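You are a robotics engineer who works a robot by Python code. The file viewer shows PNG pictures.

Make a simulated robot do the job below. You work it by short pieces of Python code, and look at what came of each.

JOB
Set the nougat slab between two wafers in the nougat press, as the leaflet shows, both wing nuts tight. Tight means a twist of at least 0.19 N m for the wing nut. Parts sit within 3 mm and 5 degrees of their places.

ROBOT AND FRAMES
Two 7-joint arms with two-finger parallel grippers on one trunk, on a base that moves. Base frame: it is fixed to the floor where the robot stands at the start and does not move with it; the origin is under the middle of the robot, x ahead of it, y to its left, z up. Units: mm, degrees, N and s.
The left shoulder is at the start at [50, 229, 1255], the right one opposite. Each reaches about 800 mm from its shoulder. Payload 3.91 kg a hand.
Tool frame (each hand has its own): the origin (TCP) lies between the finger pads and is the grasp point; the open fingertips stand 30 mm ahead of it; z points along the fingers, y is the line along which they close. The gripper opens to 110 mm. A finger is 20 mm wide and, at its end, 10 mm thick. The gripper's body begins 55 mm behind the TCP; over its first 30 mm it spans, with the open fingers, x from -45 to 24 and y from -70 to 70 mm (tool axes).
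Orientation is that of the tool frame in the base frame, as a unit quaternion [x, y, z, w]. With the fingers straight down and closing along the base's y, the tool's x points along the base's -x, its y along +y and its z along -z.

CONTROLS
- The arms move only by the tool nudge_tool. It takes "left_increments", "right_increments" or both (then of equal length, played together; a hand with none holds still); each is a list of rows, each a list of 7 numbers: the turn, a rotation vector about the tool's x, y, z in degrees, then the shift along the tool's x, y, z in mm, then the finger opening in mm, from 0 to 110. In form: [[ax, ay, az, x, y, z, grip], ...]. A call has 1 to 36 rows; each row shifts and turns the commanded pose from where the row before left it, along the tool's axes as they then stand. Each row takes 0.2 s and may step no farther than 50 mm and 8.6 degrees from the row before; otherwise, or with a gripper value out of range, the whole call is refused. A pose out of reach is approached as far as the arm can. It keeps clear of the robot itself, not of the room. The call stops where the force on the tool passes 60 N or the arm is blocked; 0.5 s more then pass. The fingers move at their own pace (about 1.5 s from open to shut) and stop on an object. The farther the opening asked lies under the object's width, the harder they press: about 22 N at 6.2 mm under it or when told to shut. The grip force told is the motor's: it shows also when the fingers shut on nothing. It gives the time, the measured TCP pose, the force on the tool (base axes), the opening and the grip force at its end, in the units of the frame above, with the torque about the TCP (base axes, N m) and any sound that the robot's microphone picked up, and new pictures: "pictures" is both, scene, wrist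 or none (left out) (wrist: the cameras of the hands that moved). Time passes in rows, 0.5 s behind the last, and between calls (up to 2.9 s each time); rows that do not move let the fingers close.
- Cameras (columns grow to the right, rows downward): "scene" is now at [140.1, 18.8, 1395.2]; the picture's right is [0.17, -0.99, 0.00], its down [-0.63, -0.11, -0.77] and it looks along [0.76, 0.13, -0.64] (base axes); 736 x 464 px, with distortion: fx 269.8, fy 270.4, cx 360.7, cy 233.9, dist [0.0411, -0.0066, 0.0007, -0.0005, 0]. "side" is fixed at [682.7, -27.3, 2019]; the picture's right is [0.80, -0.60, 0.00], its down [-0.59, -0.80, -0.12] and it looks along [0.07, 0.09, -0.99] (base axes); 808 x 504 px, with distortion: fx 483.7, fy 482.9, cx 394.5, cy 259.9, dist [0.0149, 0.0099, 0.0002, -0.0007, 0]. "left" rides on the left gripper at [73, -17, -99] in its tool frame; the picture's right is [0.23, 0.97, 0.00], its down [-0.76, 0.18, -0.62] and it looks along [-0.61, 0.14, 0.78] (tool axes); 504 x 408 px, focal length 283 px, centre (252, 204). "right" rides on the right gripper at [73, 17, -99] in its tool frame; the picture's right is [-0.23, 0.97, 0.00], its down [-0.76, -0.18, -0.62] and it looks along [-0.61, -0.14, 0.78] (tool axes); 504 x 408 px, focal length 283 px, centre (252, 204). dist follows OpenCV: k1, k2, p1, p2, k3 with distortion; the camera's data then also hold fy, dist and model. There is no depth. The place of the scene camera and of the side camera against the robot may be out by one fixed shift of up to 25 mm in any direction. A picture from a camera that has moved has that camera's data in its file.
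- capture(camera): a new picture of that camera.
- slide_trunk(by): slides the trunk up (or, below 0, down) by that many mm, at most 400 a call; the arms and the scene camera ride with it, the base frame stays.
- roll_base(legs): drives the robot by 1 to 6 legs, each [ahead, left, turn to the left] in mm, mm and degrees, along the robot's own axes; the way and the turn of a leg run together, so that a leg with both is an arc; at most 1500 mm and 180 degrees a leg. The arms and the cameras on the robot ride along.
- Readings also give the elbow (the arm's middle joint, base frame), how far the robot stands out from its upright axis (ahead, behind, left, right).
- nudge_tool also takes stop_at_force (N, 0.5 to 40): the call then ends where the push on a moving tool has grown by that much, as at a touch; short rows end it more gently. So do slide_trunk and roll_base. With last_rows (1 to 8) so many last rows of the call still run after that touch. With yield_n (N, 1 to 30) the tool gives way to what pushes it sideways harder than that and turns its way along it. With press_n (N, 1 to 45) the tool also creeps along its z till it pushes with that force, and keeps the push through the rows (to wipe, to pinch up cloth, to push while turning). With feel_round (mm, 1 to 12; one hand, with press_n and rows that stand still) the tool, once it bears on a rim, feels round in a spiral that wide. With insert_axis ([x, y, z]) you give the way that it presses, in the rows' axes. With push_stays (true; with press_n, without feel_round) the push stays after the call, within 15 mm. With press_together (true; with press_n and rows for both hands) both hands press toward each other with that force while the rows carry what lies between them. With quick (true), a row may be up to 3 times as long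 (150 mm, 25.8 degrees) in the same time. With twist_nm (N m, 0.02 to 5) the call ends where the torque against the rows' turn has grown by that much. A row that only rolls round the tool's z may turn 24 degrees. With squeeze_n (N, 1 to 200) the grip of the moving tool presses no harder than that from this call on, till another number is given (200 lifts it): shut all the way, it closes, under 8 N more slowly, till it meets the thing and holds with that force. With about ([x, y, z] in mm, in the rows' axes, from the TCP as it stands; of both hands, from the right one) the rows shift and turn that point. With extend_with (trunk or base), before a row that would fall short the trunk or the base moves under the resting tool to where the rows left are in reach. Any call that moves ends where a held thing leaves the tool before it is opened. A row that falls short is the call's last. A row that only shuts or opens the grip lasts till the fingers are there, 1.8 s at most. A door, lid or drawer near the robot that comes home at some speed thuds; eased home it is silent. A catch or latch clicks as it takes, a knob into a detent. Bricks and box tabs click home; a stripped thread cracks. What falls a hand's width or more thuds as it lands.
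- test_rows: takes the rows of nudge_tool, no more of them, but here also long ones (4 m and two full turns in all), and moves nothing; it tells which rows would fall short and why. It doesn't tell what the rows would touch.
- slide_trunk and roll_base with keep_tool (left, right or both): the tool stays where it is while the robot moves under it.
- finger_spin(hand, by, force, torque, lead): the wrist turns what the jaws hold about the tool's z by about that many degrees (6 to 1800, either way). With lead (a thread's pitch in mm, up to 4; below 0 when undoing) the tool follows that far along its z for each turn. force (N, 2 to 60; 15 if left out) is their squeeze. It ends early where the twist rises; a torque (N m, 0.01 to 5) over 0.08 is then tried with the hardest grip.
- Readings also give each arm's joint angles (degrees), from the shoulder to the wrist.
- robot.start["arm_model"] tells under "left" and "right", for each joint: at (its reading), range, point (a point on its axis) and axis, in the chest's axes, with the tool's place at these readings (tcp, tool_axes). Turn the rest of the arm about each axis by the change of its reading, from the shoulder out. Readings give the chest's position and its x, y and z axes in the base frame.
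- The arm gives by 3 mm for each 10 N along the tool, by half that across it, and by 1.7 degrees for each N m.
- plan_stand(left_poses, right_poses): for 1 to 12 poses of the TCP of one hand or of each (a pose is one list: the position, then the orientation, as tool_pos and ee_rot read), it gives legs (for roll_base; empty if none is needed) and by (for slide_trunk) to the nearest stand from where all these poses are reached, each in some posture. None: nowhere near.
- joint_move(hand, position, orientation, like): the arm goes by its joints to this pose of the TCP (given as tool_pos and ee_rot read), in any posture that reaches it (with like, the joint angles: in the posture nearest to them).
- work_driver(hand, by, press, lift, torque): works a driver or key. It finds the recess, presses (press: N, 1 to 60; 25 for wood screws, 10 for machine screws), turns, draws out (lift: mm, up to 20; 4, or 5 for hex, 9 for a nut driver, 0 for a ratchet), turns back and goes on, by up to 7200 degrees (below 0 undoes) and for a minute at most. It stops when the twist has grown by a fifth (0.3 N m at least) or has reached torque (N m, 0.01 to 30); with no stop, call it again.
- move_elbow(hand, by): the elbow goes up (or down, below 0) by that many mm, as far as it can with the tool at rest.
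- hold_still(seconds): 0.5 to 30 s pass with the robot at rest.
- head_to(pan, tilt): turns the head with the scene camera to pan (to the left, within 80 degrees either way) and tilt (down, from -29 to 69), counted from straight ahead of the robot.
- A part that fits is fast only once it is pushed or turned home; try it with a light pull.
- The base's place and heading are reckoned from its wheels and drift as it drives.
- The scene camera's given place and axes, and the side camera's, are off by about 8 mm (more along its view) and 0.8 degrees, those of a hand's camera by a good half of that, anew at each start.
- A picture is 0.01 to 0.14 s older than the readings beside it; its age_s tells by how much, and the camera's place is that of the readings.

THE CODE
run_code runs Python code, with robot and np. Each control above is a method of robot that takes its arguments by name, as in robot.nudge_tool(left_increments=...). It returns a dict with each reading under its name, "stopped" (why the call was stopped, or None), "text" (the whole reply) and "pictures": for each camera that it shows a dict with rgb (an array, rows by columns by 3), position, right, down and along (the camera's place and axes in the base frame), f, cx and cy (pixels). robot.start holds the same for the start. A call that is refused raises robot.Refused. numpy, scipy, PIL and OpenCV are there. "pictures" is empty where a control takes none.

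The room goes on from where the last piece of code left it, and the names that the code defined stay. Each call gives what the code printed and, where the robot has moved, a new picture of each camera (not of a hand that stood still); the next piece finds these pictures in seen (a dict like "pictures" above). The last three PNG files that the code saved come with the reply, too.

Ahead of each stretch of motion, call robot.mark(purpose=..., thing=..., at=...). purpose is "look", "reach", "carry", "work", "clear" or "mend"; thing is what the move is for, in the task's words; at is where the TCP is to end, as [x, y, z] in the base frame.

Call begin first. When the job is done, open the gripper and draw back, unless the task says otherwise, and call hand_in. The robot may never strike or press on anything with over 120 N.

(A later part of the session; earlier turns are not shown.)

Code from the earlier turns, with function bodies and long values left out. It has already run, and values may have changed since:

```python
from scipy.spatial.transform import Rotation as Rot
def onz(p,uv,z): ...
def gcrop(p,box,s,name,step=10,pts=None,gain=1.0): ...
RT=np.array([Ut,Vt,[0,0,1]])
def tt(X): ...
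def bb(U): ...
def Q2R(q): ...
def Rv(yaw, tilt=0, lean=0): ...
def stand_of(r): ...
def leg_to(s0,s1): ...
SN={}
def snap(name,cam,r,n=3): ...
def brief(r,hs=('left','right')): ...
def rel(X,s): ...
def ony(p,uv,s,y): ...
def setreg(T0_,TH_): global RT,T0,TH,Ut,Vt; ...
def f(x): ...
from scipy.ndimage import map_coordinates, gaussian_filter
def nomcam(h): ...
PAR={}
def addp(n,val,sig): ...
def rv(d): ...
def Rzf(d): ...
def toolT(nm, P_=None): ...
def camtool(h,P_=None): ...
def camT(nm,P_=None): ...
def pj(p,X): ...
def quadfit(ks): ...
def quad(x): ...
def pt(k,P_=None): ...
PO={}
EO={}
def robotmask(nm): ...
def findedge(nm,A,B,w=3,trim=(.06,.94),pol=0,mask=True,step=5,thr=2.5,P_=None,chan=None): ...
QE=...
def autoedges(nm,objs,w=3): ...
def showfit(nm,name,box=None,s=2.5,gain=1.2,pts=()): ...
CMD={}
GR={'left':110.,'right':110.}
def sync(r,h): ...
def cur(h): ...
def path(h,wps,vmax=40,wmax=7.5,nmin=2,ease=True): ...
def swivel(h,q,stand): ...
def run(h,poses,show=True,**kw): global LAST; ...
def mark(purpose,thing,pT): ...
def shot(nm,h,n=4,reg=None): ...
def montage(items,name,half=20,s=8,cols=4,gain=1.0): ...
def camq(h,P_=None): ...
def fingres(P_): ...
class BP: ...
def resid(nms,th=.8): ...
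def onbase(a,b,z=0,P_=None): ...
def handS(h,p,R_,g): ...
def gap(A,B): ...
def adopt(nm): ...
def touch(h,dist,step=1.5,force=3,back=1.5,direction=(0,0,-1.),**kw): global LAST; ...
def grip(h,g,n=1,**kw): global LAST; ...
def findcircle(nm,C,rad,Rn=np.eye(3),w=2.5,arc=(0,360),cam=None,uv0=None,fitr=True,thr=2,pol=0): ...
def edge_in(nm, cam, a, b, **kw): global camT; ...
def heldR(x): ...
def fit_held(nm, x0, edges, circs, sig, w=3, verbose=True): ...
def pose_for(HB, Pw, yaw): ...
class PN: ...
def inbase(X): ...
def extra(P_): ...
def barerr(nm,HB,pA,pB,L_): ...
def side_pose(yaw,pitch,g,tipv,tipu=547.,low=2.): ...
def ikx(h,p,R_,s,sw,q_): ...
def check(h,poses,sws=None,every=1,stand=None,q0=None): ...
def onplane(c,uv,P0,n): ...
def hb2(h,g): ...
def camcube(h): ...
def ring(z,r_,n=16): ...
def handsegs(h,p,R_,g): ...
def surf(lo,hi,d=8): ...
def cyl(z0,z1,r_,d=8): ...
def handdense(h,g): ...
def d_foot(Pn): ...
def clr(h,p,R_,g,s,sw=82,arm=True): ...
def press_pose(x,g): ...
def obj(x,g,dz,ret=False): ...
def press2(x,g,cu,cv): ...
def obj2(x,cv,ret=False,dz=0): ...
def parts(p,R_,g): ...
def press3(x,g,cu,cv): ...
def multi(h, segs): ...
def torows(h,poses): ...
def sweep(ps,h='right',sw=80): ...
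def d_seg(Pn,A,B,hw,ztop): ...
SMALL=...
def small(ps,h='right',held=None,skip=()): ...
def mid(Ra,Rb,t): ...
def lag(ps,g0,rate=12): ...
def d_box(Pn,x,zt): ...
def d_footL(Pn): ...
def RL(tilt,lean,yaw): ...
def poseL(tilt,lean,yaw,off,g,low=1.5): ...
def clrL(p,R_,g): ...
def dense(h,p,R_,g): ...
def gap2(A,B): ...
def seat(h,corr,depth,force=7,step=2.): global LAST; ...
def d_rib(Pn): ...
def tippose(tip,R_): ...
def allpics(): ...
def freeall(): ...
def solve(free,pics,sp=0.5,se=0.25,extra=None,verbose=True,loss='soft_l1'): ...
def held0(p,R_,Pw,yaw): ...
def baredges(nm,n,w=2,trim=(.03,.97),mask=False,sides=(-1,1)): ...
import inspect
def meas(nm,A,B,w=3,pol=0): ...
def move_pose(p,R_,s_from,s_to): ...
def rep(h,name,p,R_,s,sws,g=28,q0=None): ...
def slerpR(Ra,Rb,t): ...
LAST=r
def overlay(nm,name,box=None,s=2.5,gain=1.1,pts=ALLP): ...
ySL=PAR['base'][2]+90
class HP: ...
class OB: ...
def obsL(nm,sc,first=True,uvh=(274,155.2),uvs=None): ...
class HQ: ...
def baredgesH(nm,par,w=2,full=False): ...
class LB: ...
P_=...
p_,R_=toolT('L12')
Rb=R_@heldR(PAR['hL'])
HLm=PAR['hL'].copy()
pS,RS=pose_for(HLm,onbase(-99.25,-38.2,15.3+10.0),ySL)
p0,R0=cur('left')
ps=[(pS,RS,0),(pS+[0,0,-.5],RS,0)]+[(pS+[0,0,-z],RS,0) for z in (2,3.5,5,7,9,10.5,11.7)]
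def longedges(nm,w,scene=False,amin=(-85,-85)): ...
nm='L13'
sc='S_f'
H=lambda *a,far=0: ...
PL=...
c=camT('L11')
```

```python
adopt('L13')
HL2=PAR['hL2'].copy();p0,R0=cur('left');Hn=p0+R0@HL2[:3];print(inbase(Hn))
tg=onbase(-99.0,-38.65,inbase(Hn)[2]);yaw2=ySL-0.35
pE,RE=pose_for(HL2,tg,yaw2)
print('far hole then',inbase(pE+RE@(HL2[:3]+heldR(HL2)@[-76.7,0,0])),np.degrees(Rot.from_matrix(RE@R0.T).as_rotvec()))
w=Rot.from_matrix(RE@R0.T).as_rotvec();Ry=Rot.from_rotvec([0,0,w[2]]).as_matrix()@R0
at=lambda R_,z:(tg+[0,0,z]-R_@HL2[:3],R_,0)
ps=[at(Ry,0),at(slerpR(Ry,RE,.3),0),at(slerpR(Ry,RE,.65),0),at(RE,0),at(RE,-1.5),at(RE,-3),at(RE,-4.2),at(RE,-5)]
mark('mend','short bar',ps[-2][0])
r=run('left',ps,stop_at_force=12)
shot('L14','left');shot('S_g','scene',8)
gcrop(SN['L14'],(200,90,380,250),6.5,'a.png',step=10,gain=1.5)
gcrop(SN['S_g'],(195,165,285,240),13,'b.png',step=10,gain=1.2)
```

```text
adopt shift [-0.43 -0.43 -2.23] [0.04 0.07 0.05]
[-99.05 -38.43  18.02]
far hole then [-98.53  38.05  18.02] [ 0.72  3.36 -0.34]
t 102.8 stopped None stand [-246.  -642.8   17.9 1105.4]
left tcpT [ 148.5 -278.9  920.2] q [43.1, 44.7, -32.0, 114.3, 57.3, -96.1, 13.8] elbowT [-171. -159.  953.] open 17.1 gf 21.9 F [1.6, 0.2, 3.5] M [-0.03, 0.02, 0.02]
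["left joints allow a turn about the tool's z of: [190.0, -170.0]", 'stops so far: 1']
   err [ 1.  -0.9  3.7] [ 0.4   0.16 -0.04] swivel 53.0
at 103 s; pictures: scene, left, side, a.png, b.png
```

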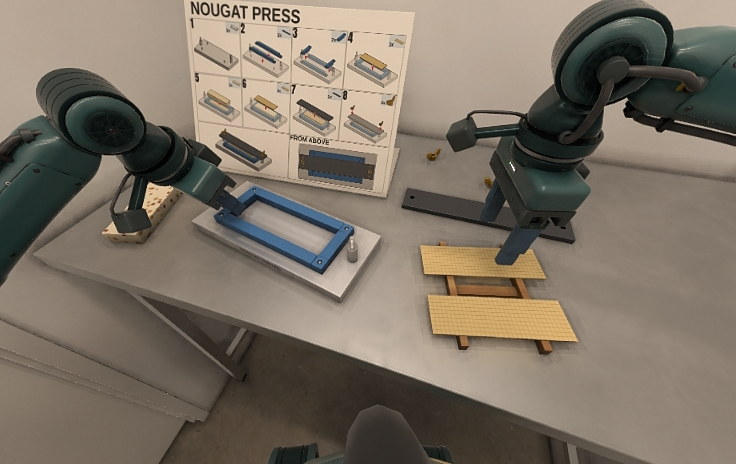

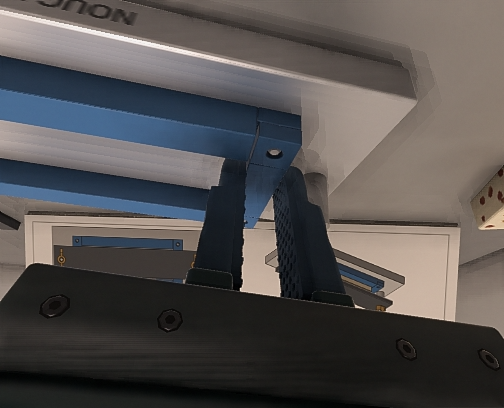

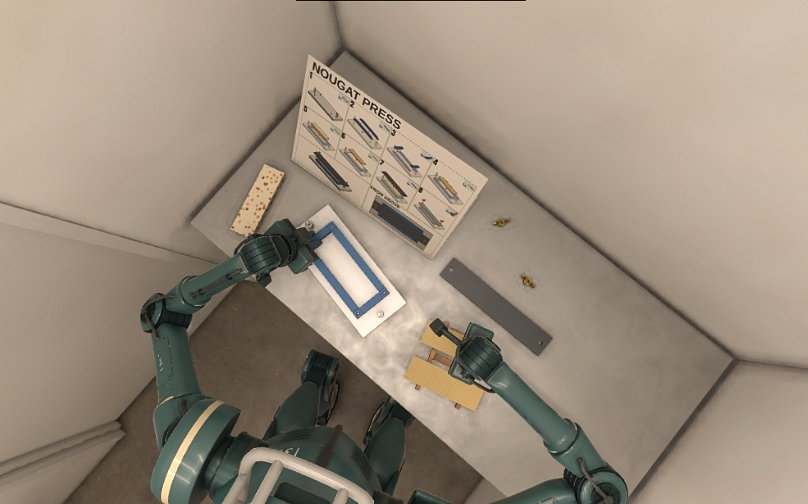

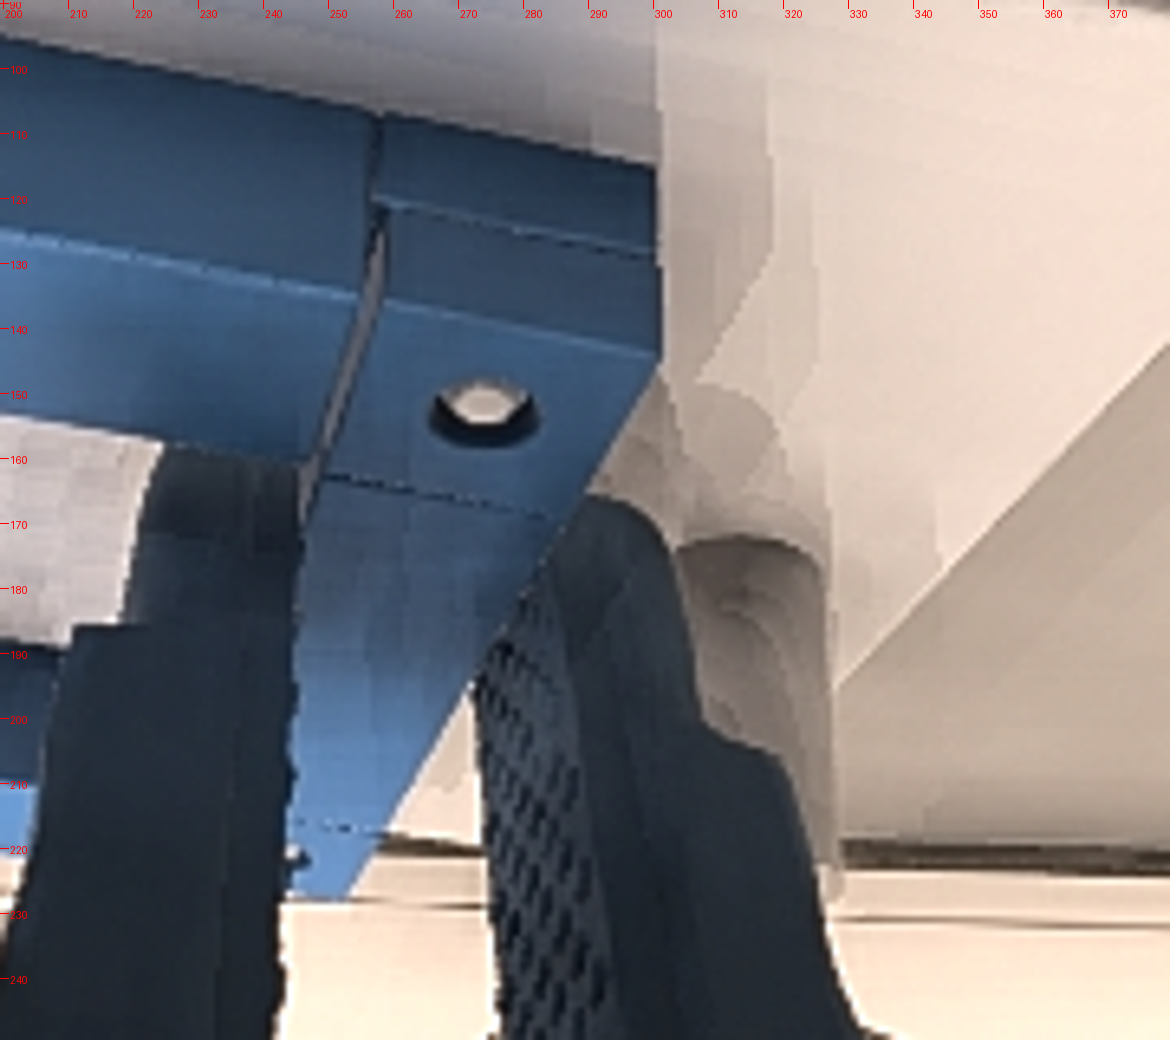

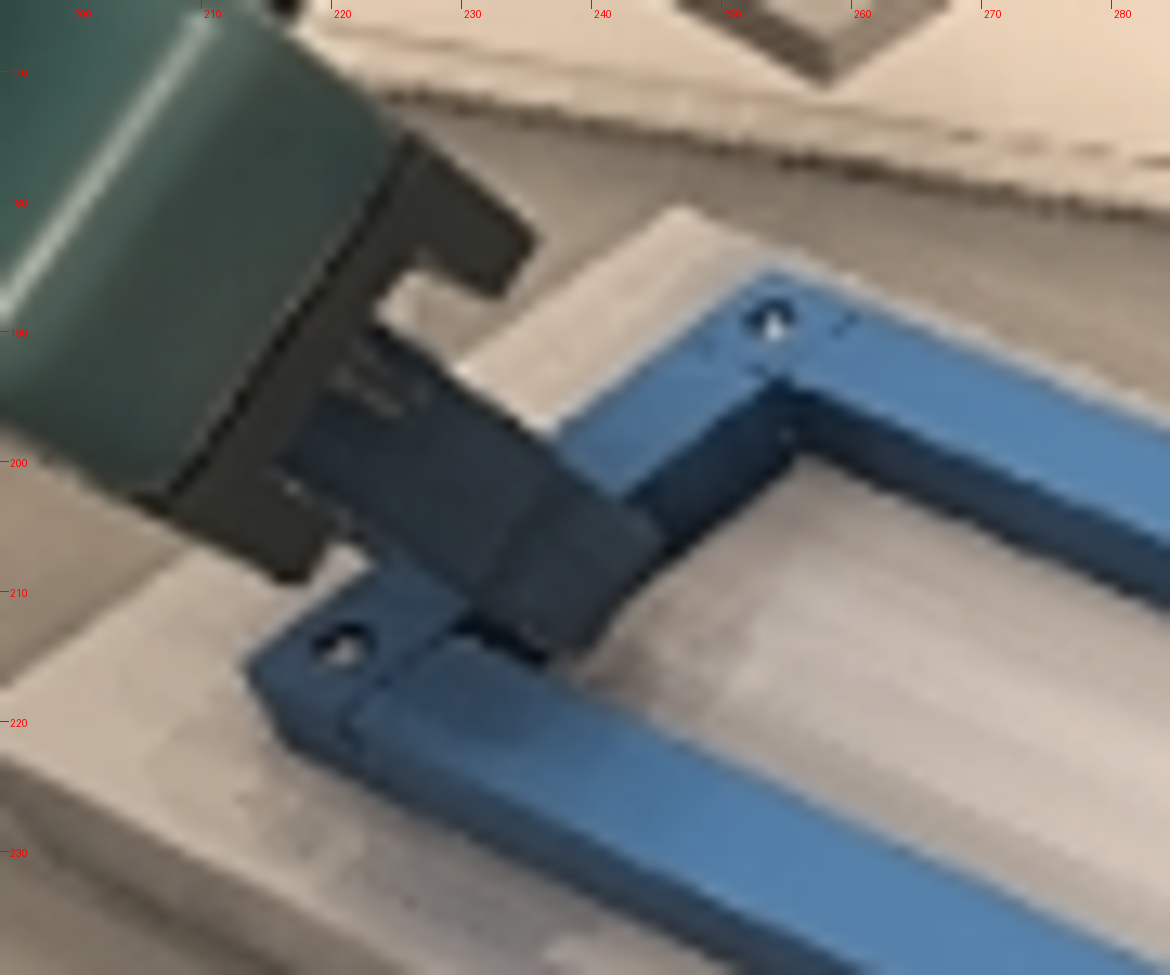

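```python
shot('R29','right');nm='R29'
EO[nm]=autoedges(nm,['plate','wF','wN'],3);PO[nm]={}
solve(['n_R29'],[nm],verbose=['n_R29']);resid([nm])
def inobj(X,o): x=PAR[o];return (np.array(X)-[x[0],x[1],0])@Rzf(x[2])
c=camT(nm);c2=camT('R27');c3=camT('S_g')
gcrop(SN[nm],(160,130,340,250),7,'a.png',step=10,gain=1.1)
gcrop(SN['R27'],(30,140,160,220),10,'b.png',step=10,gain=1.1,pts=[pj(c2,pt(k)+[0,0,-d])[0] for k in QE['wF']+QE['wN'] for d in(0,3)])
print(toolT(nm)[0],inobj(toolT(nm)[0],'wF'))
```

```text
cost 2.6 n 193
n_R29 [-0.39 -0.25 -0.55  0.01 -0.08  0.02] +- [0.13 0.2  0.1  0.05 0.05 0.04]
R29 {} [0.05, 0.01, -0.04, -0.05, -0.08, 0.03, -0.05]
[ 185.   -698.5   959.68] [  2.04  -1.79 959.68]
at 103 s; pictures: a.png, b.png
```

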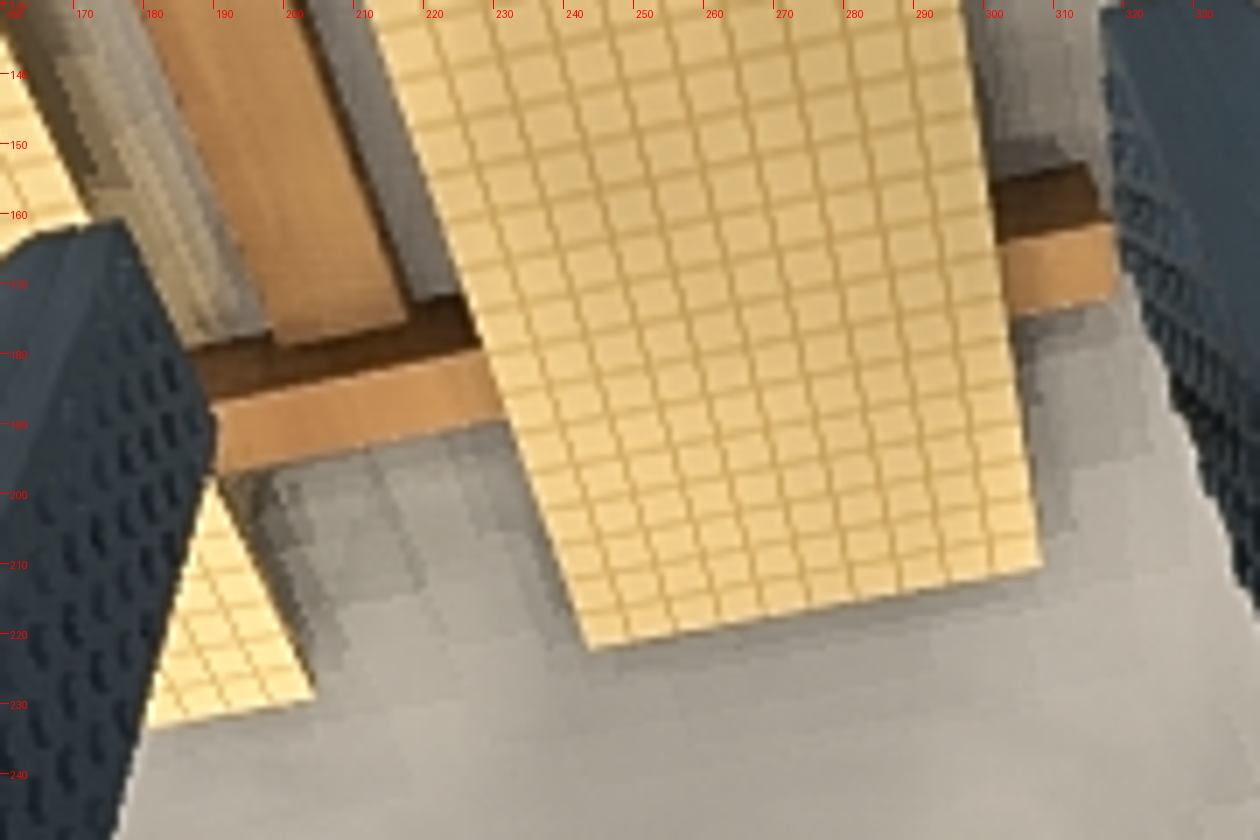

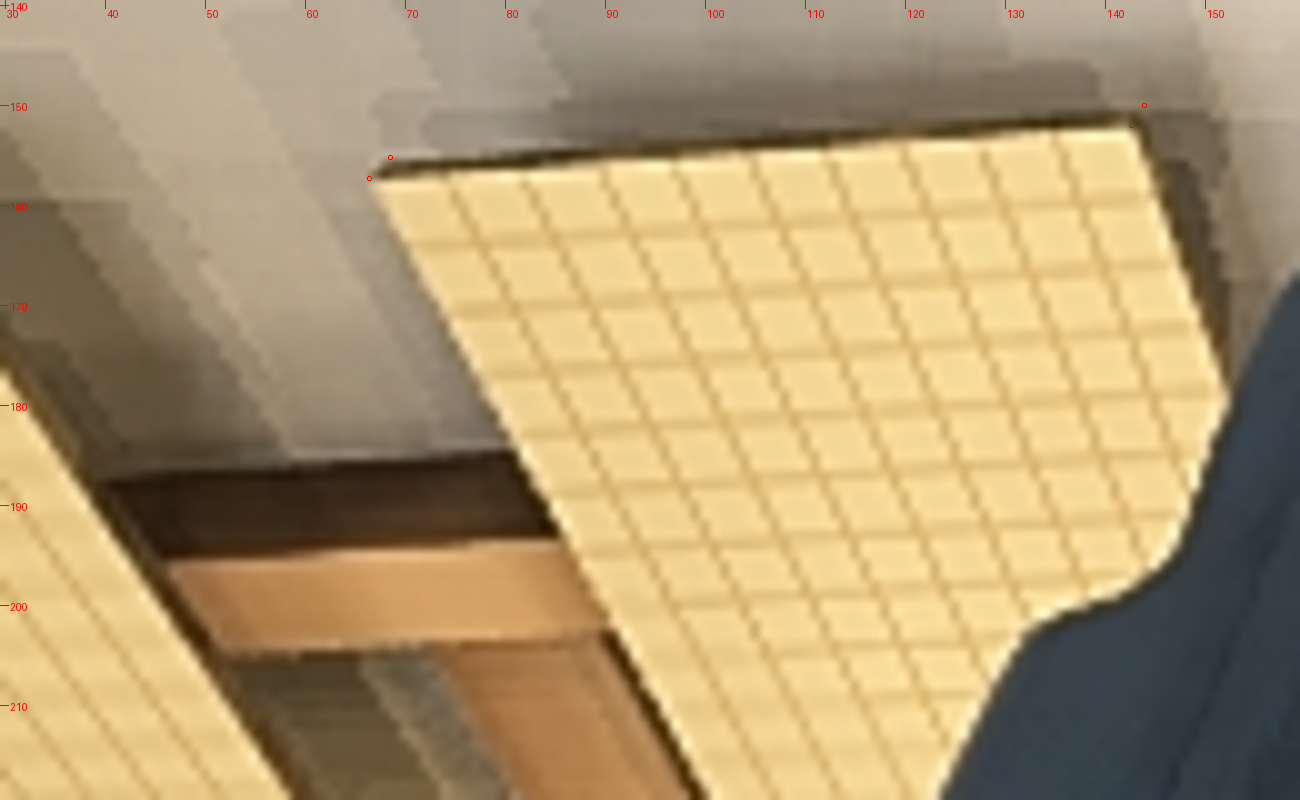

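```python
def run2(psL,psR,**kw):
    global LAST
    n=max(len(psL),len(psR));psL=psL+[psL[-1]]*(n-len(psL));psR=psR+[psR[-1]]*(n-len(psR))
    r=robot.nudge_tool(left_increments=torows('left',psL),right_increments=torows('right',psR),**kw);LAST=r
    for h,ps in(('left',psL),('right',psR)):
        CMD[h]=(bb(ps[-1][0]),RT.T@ps[-1][1]);GR[h]=ps[-1][2]
        if r['stopped']: sync(r,h)
    brief(r)
    for h,ps in(('left',psL),('right',psR)):
        print('   err',h,(tt(r[h+'_tool_pos'])-ps[-1][0]).round(1),np.degrees(Rot.from_matrix(RT@Q2R(r[h+'_ee_rot'])@ps[-1][1].T).as_rotvec()).round(2),'swivel',swivel(h,np.array(r[h+'_joint angles']),stand_of(r)))
    return r
SMALL['studL']=(pt(PN(-1,0,0)),pt(PN(-1,0,2)),SMALL['studL'][2]) if len(SMALL['studL'])==3 else SMALL['studL'];print(SMALL)
NG=PAR['noug'];wF=PAR['wF'];wN=PAR['wN']
pNh=np.array([NG[0],NG[1],NG[5]+29+32]);RN=Rv(NG[2],14)
p0,R0=cur('left')
GR['left']=23
psL=path('left',[(p0+[-3,0,35],R0,23),(p0+[-6,4,66],R0,23),(p0+[-8,45,72],slerpR(R0,RN,.3),23),(np.r_[pNh[0]-2,pNh[1]-50,pNh[2]+30],slerpR(R0,RN,.8),70),(pNh,RN,70)],vmax=28,wmax=7)
for q in psL: print(q[0].round(),q[2])
small(lag(psL,23),'left');check('left',lag(psL,23),sws=[53,75])
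adopt('R29')
gW=np.array([wF[0],wF[1],901.2]);RW=Rv(wF[2])
psR=path('right',[(gW+[0,0,35],RW,68),(gW+[0,0,8],RW,68)],vmax=12,wmax=3);print(len(psR));check('right',psR)
```

```text
{'nutA': (array([ 459.37, -572.71,  877.  ]), array([ 493.52, -599.68,  877.  ]), 3, 881), 'nutAh': (array([ 476.92, -587.16,  869.2 ]), array([ 477.02, -587.06,  869.3 ]), 9, 870), 'nutB': (array([ 409.11, -698.63,  877.  ]), array([ 405.2, -743. ,  877. ]), 3, 881), 'nutBh': (array([ 406.51, -721.57,  869.63]), array([ 406.61, -721.47,  869.73]), 9, 870), 'sR': (array([ 404.52, -559.77,  859.34]), array([ 412.65, -635.92,  859.34]), 12, 875), 'plate': (array([ 313.29, -567.98,  868.54]), array([ 313.62, -832.64,  868.56]), 32, 869), 'studL': (array([ 177.46, -248.82,  881.65]), array([ 177.56, -248.72,  881.75]), 9, 930), 'studR': (array([ 125.04, -507.8 ,  881.65]), array([ 125.14, -507.7 ,  881.75]), 9, 930)}
[ 147. -278.  926.] 23
[ 145. -278.  947.] 23
[ 142. -275.  979.] 23
[ 140. -255.  987.] 23
[ 139. -222.  988.] 70
[ 139. -193.  983.] 70
[ 140. -164.  975.] 70
[ 140. -138.  963.] 70
[ 141. -120.  950.] 70
[ 142. -113.  944.] 70
small {'studL': (3, 0)}
 sw 53 rows 10 margin (9, 6) D 464 qend [  55.   52.  -32.   89.   62. -103.   15.] {'fing.table': (34, 0)}
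 sw 75 rows 10 margin (24, 6) D 464 qend [ 74.  61. -63.  89.  77. -89.  21.] {'fing.table': (34, 0), 'arm.left': (33, 5)}
adopt shift [-1.87 -0.84 -0.62] [ 0.1  -0.11  0.06]
5
 sw 86.0 rows 5 margin (17, 6) D 348 qend [ 83.  50. -83. 118. -93.  94. -20.] {'fing.table': (19, 4)}
at 103 s; pictures: none, as the robot has not moved
```

```python
GR['left']=0
mark('clear','short bar',p0)
r=grip('left',23)
psR=path('right',[(gW+[0,0,30],RW,68),(gW,RW,68)],vmax=9,wmax=3)
psR=[(cur('right')[0],cur('right')[1],68)]*max(0,len(psL)-len(psR))+psR if False else psR
mark('reach','wafer',gW)
r=run2(psL,psR)
shot('R30','right');shot('L15','left');shot('S_h','scene',8)
overlay('R30','a.png',s=2.5);overlay('L15','b.png',s=2.5)
```

```text
t 103.8 stopped None stand [-245.9 -642.6   17.9 1105.3]
left tcpT [ 148.3 -278.9  920.3] q [43.2, 44.7, -32.0, 114.3, 57.3, -96.2, 13.9] elbowT [-171. -159.  953.] open 23.0 gf 0.1 F [-0.6, -0.1, 0.1] M [0.01, 0.01, 0.0]
["left joints allow a turn about the tool's z of: [190.0, -170.0]", 'stops so far: 1']
t 106.2 stopped None stand [-244.9 -643.6   17.9 1106.5]
left tcpT [ 141.5 -113.6  945.7] q [58.3, 54.4, -38.7, 88.6, 65.2, -99.9, 17.1] elbowT [-181. -124. 1022.] open 70.3 gf 0.2 F [0.6, 0.2, -0.4] M [-0.03, 0.01, 0.02]
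right tcpT [ 185.6 -697.   900.8] q [84.1, 49.8, -86.0, 118.2, -93.6, 91.5, -19.2] elbowT [ 145. -993. 1085.] open 67.4 gf 0.1 F [0.3, 0.7, -0.9] M [-0.01, 0.02, -0.01]
["left joints allow a turn about the tool's z of: [190.0, -160.0]", "right joints allow a turn about the tool's z of: [190.0, -150.0]", 'stops so far: 1']
   err left [ 0.  -1.1  1.6] [0.29 0.34 0.08] swivel 60.0
   err right [-0.6 -1.  -0.4] [-0.16 -0.   -0.17] swivel 87.0
at 106 s; pictures: scene, right, left, side, a.png, b.png
```

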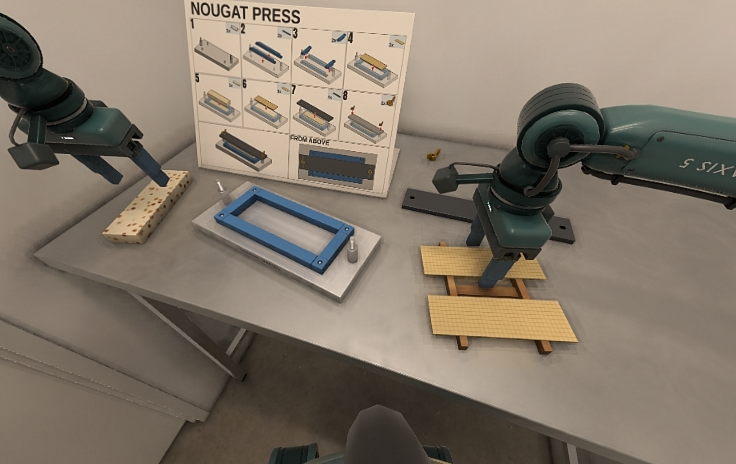

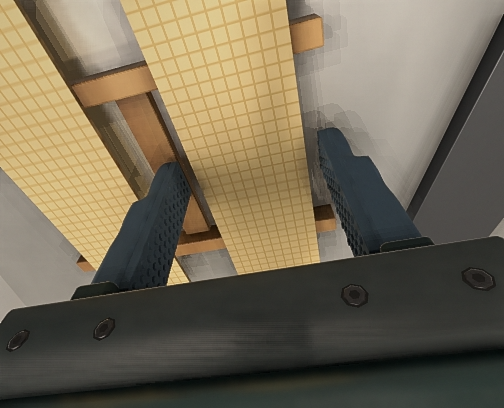

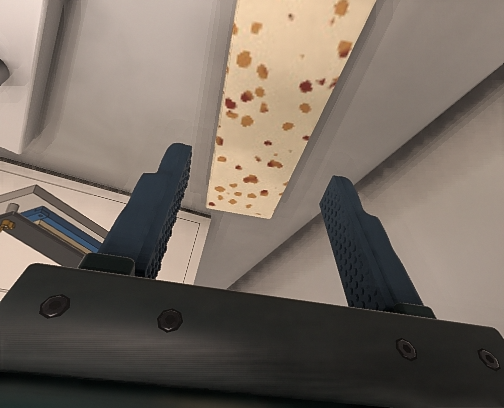

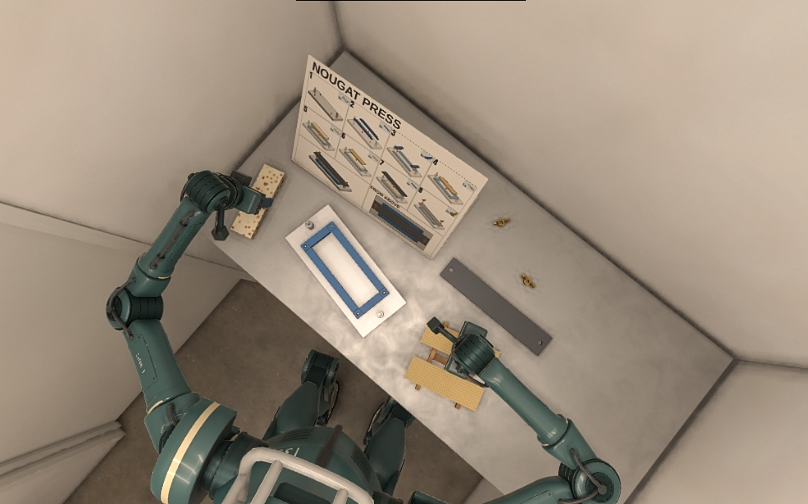

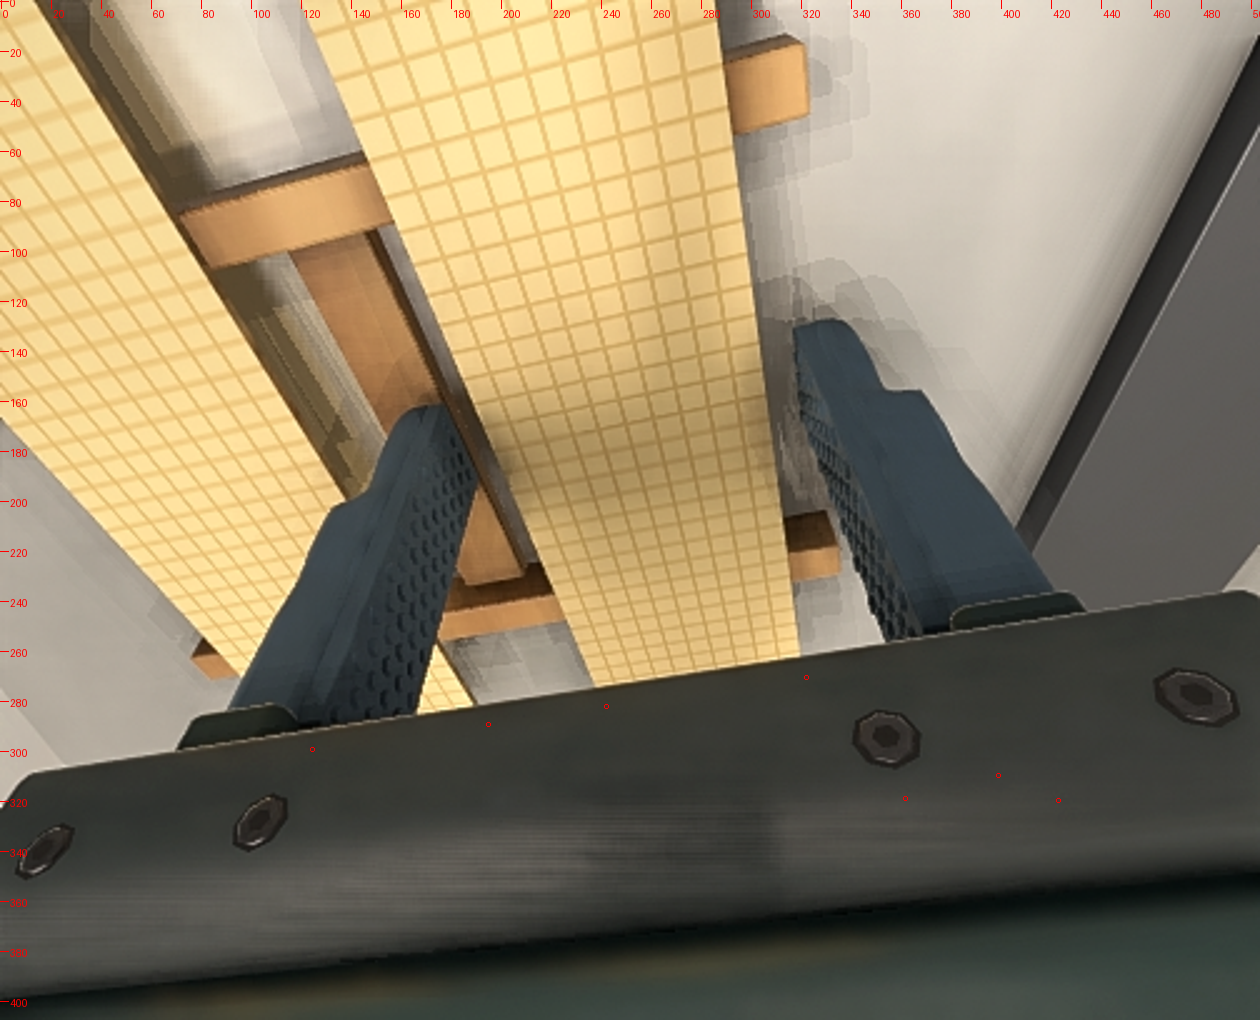

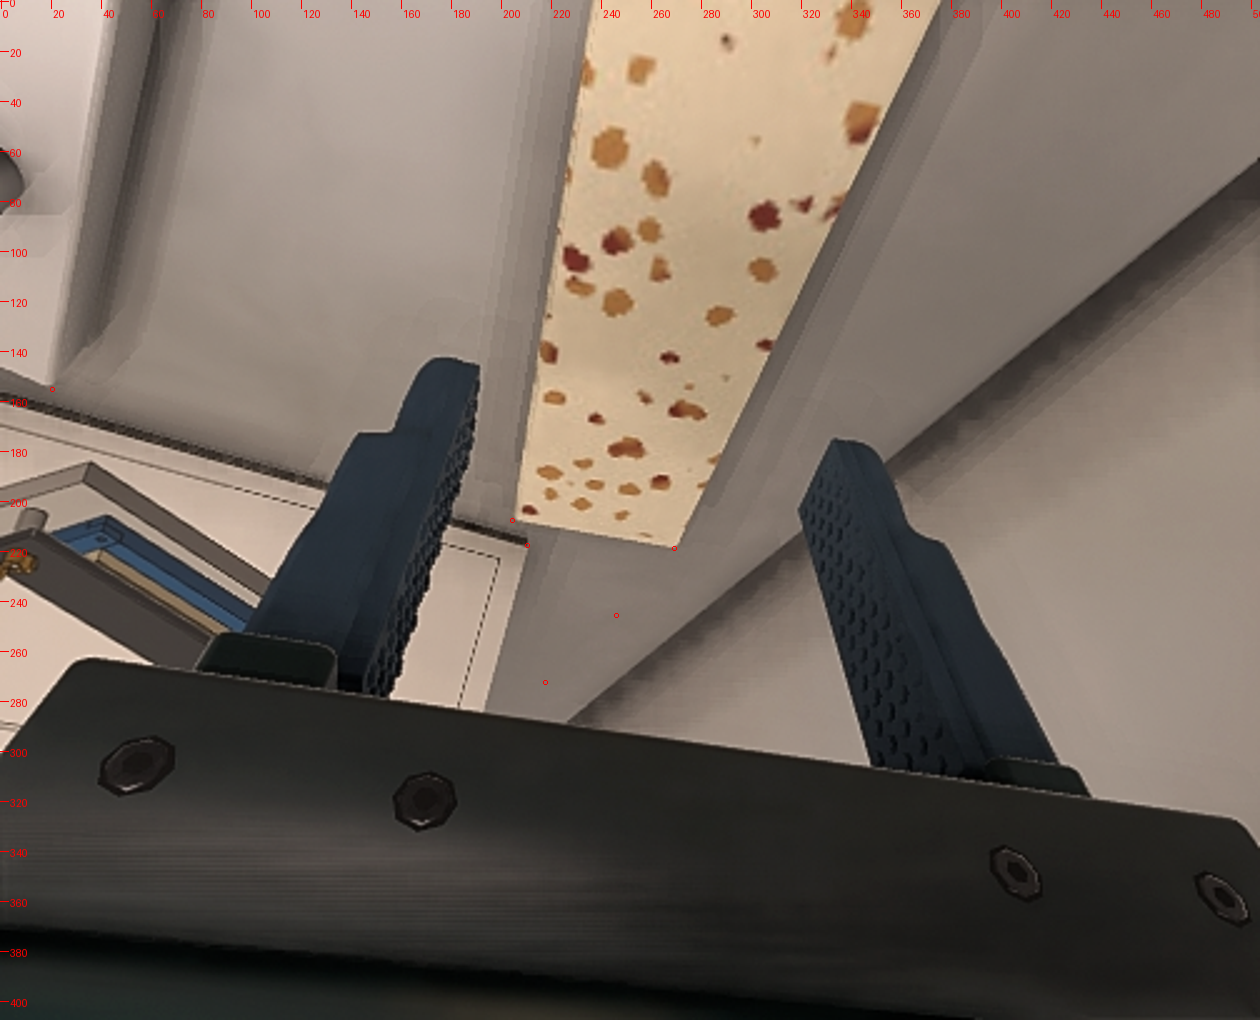

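```python
nm='R30';EO[nm]=autoedges(nm,['plate','wF','wN'],3);PO[nm]={}
solve(['n_R30'],[nm],verbose=['n_R30']);resid([nm])
def gridphase(cam,rgb,org,R_,xr,yr=(-20,20),per=None):
    # cross lines of a wafer's grid along its length; org,R_: wafer frame (x along the length)
    xs=np.arange(*xr,.1);ys=np.linspace(*yr,41);X=org+np.stack(np.meshgrid(xs,ys,indexing='ij')+[np.zeros((len(xs),len(ys)))],-1).reshape(-1,3)@R_.T if False else org+np.c_[np.repeat(xs,len(ys)),np.tile(ys,len(xs)),np.zeros(len(xs)*len(ys))]@R_.T
    uv=pj(cam,X);I=map_coordinates(rgb[...,2].astype(float),[uv[:,1],uv[:,0]],order=3,mode='nearest').reshape(len(xs),len(ys)).mean(1)
    I=I/gaussian_filter(I,40)-1
    from scipy.signal import find_peaks
    pk,_=find_peaks(-gaussian_filter(I,4),distance=30,prominence=.02);return xs[pk]
wF=PAR['wF']
for nm,xr in(('R29',(-60,86)),('R30',(-60,60))):
    c=camT(nm);g_=gridphase(c,c['rgb'],np.array([wF[0],wF[1],wF[5]]),Rzf(wF[2]),xr);k=np.polyfit(np.round((g_-g_[np.argmin(abs(g_))])/np.median(np.diff(g_))),g_,1);print(nm,g_.round(1),k)
p_,R_=toolT('R30');print(inobj(p_,'wF'),'tip under wafer top',wF[5]-(p_[2]-29.5),np.degrees(Rot.from_matrix(R_@RW.T).as_rotvec()))
```

```text
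cost 1.6 n 155
n_R30 [ 0.62  0.29 -0.07  0.03 -0.03  0.02] +- [0.42 0.73 0.12 0.06 0.06 0.04]
R30 {} [0.05, 0.05, -0.07, -0.04]
R29 [-55.3 -49.8 -44.3 -38.8 -33.4 -27.6 -22.1 -16.6 -11.1  -5.7   0.1   5.6  11.   16.6  22.   27.6  33.2  38.7  44.2  49.7  55.2  60.9  66.4  71.9  77.4  82.9] [ 5.53 -0.03]
R30 [-55.2 -49.7 -44.2 -38.7 -33.2 -27.5 -22.  -16.5 -11.   -5.5   0.1   5.6  11.1  16.6  22.1  27.6  33.3  38.8  44.3  49.7  55.2] [5.53 0.04]
[ -0.37  -0.29 901.  ] tip under wafer top 4.697630033459518 [-0.09 -0.02 -0.1 ]
at 106 s; pictures: none, as the robot has not moved
```

```python
r=grip('right',0,n=1,squeeze_n=2.5)
shot('R31','right');overlay('R31','a.png',s=2.5)
```

```text
t 108.0 stopped None stand [-244.9 -643.7   17.9 1106.5]
right tcpT [ 185.7 -697.   900.8] q [84.1, 49.8, -86.0, 118.2, -93.6, 91.5, -19.2] elbowT [ 145. -993. 1085.] open 54.9 gf 2.3 F [-0.4, -0.4, 0.3] M [0.01, -0.04, 0.0]
["right joints allow a turn about the tool's z of: [190.0, -150.0]", 'stops so far: 1']
at 108 s; pictures: scene, right, side, a.png
```

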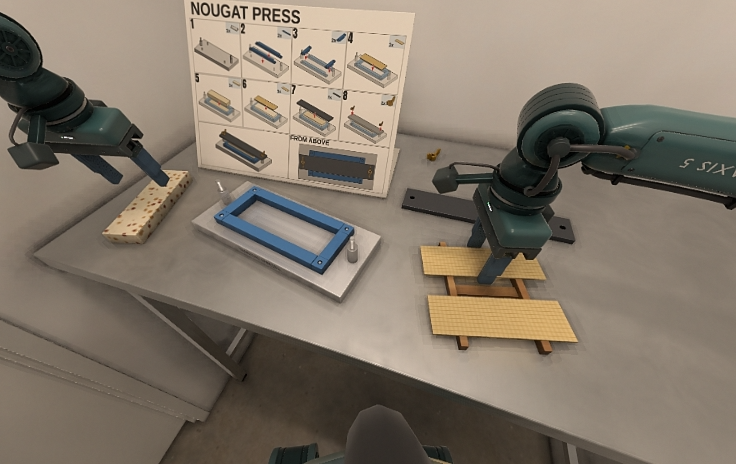

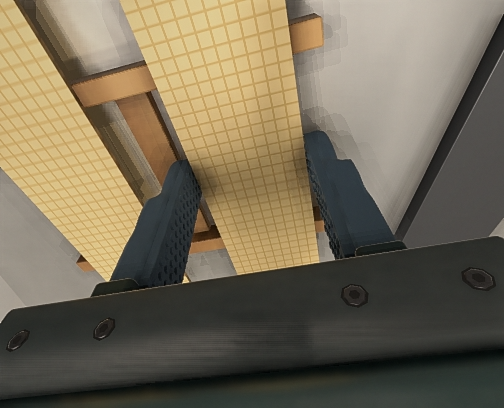

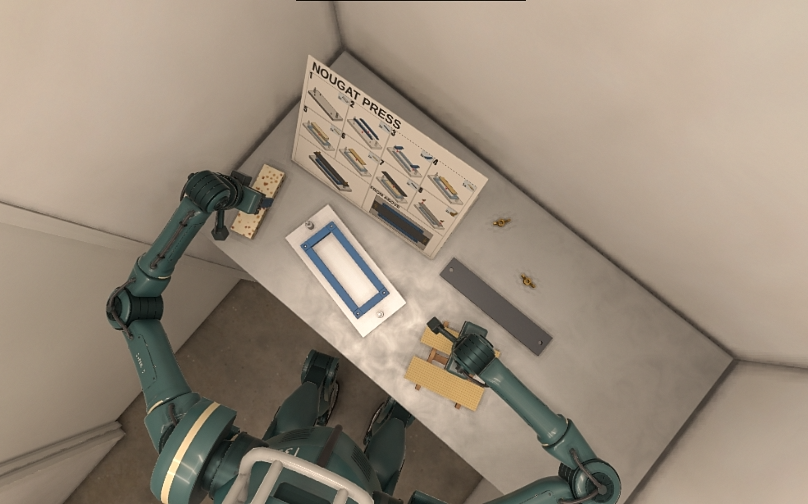

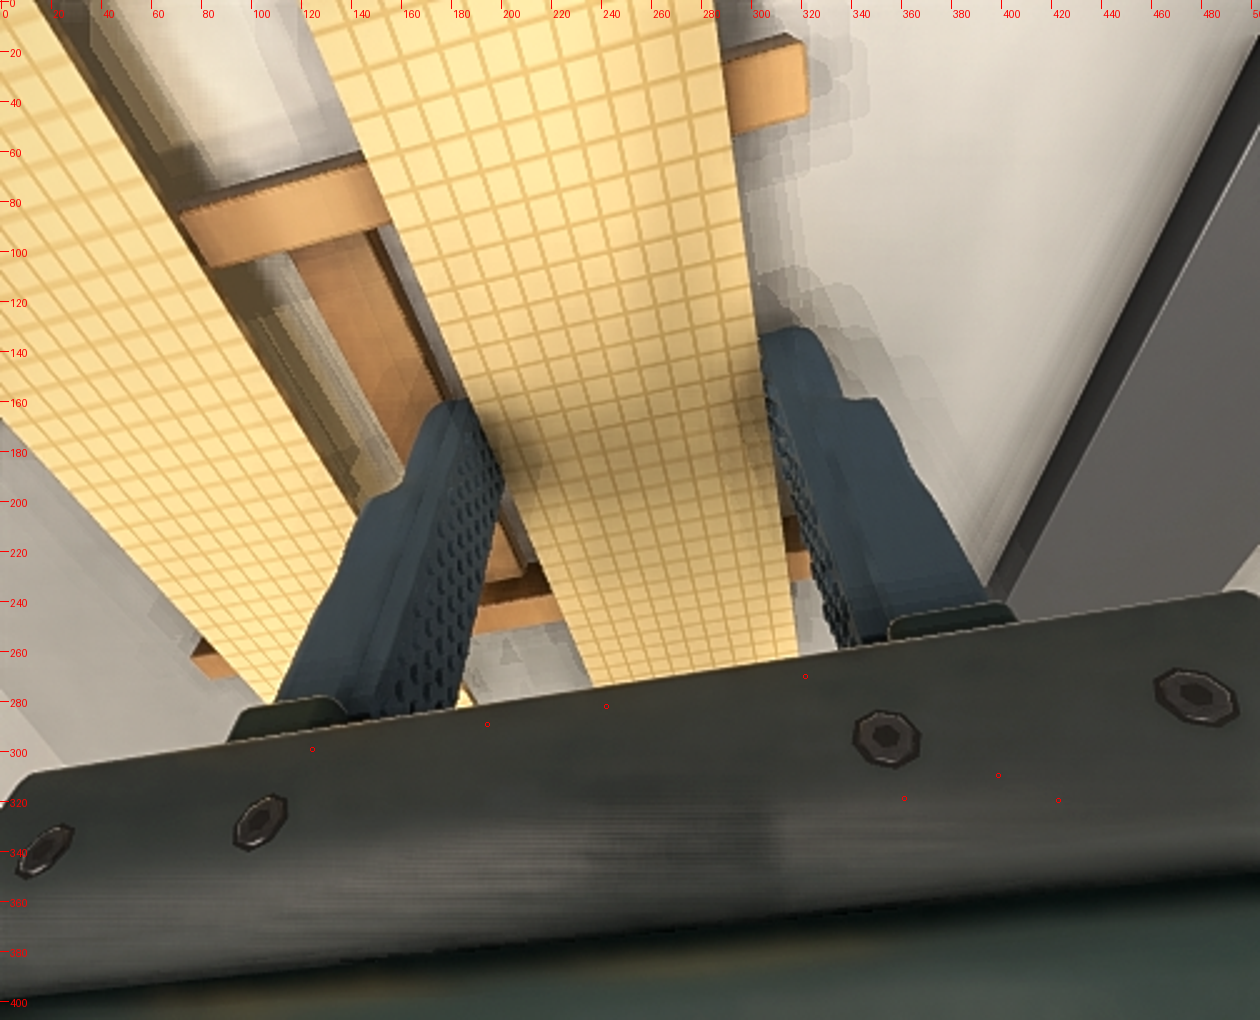

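```python
p_,R_=toolT('R30');HW=held0(p_,R_,np.array([wF[0],wF[1],wF[5]]),wF[2]);HW[1]=0;HW[3]=0;print(HW)
ZF=PAR['base'][5]+15.35;yb=PAR['base'][2]
pWh,RWh=pose_for(HW,onbase(0,0.3,15.35+4.7+9),yb);print(pWh)
adopt('R30');p0,R0=cur('right')
wps=[(p0+[0,0,22],R0),(p0+[-4,45,66],slerpR(R0,RWh,.15)),(np.r_[(p0[:2]*.4+pWh[:2]*.6),980],slerpR(R0,RWh,.7)),(np.r_[pWh[0]+1,pWh[1]-14,968],RWh),(pWh,RWh)]
ps=path('right',wps,vmax=27,wmax=6)
wpts=np.array([[x,y,z] for x in np.linspace(-88.5,88.5,19) for y in np.linspace(-27.5,27.5,6) for z in(2.5,)]);heldW=HW[:3]+wpts@heldR(HW).T
for q in ps: print(q[0].round(),int(gap2(dense('right',q[0],q[1],55),dense('left',*cur('left'),70))))
small([(a,b,55) for a,b,c_ in ps],'right',heldW,skip=('sR',));check('right',ps)
print(robot.test_rows(right_increments=torows('right',ps))['text'])
```

```text
[-0.33  0.   24.8   0.    0.09 -0.  ]
[ 151.12 -378.56  935.9 ]
adopt shift [-0.38  0.27 -0.2 ] [-0.09 -0.02 -0.1 ]
[ 186. -696.  911.] 418
[ 186. -695.  929.] 417
[ 184. -678.  952.] 401
[ 182. -653.  966.] 377
[ 180. -630.  971.] 355
[ 177. -604.  974.] 331
[ 173. -576.  977.] 305
[ 170. -548.  979.] 279
[ 167. -520.  980.] 253
[ 163. -492.  980.] 227
[ 160. -462.  979.] 199
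[ 156. -432.  976.] 170
[ 153. -406.  972.] 146
[ 152. -389.  965.] 129
[ 151. -381.  946.] 118
[ 151. -379.  936.] 114
small {'studR': (16, 12)}
 sw 87.0 rows 16 margin (11, 2) D 544 qend [ 89. -11. -85.  62. -93.  94.  12.] {'fing.table': (20, 0)}
every row is in reach
at 108 s; pictures: scene, side
```

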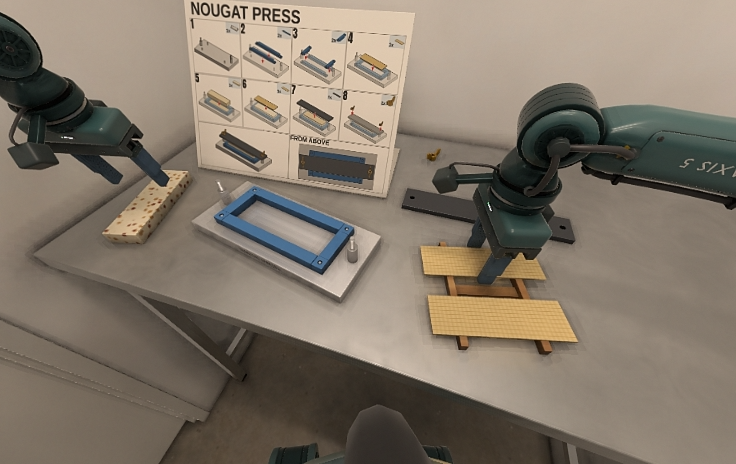

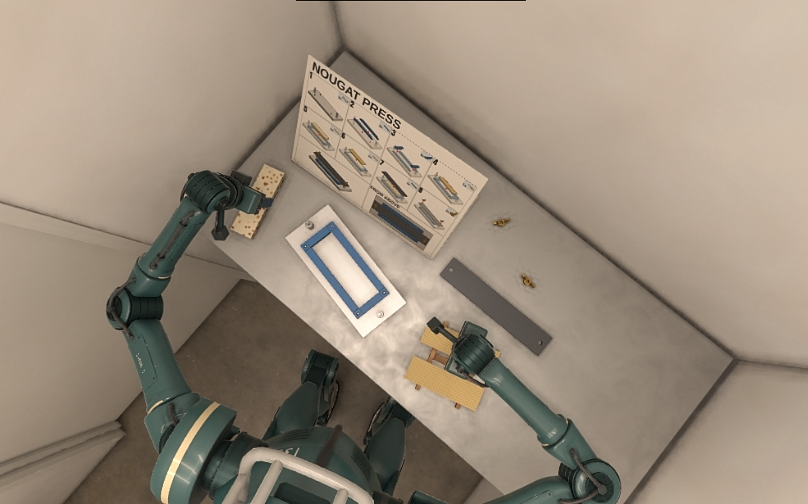

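```python
mark('carry','wafer',pWh-[0,0,8])
r=run('right',ps)
shot('R32','right');shot('S_i','scene',8);shot('C21','side',8)
overlay('R32','a.png',s=2.5);gcrop(SN['S_i'],(190,160,390,300),7,'b.png',step=10,gain=1.1)
```

```text
t 111.6 stopped None stand [-245.1 -642.9   17.9 1107. ]
right tcpT [ 150.1 -379.3  935.9] q [91.2, -11.0, -87.8, 61.9, -90.0, 92.4, 12.1] elbowT [ 133. -678. 1114.] open 54.9 gf 2.1 F [-0.7, -0.4, -0.1] M [0.0, -0.03, 0.01]
["right joints allow a turn about the tool's z of: [160.0, -180.0]", 'stops so far: 1']
   err [-1.  -0.7 -0. ] [-0.01 -0.08  0.15] swivel 89.0
at 112 s; pictures: scene, right, side, a.png, b.png
```

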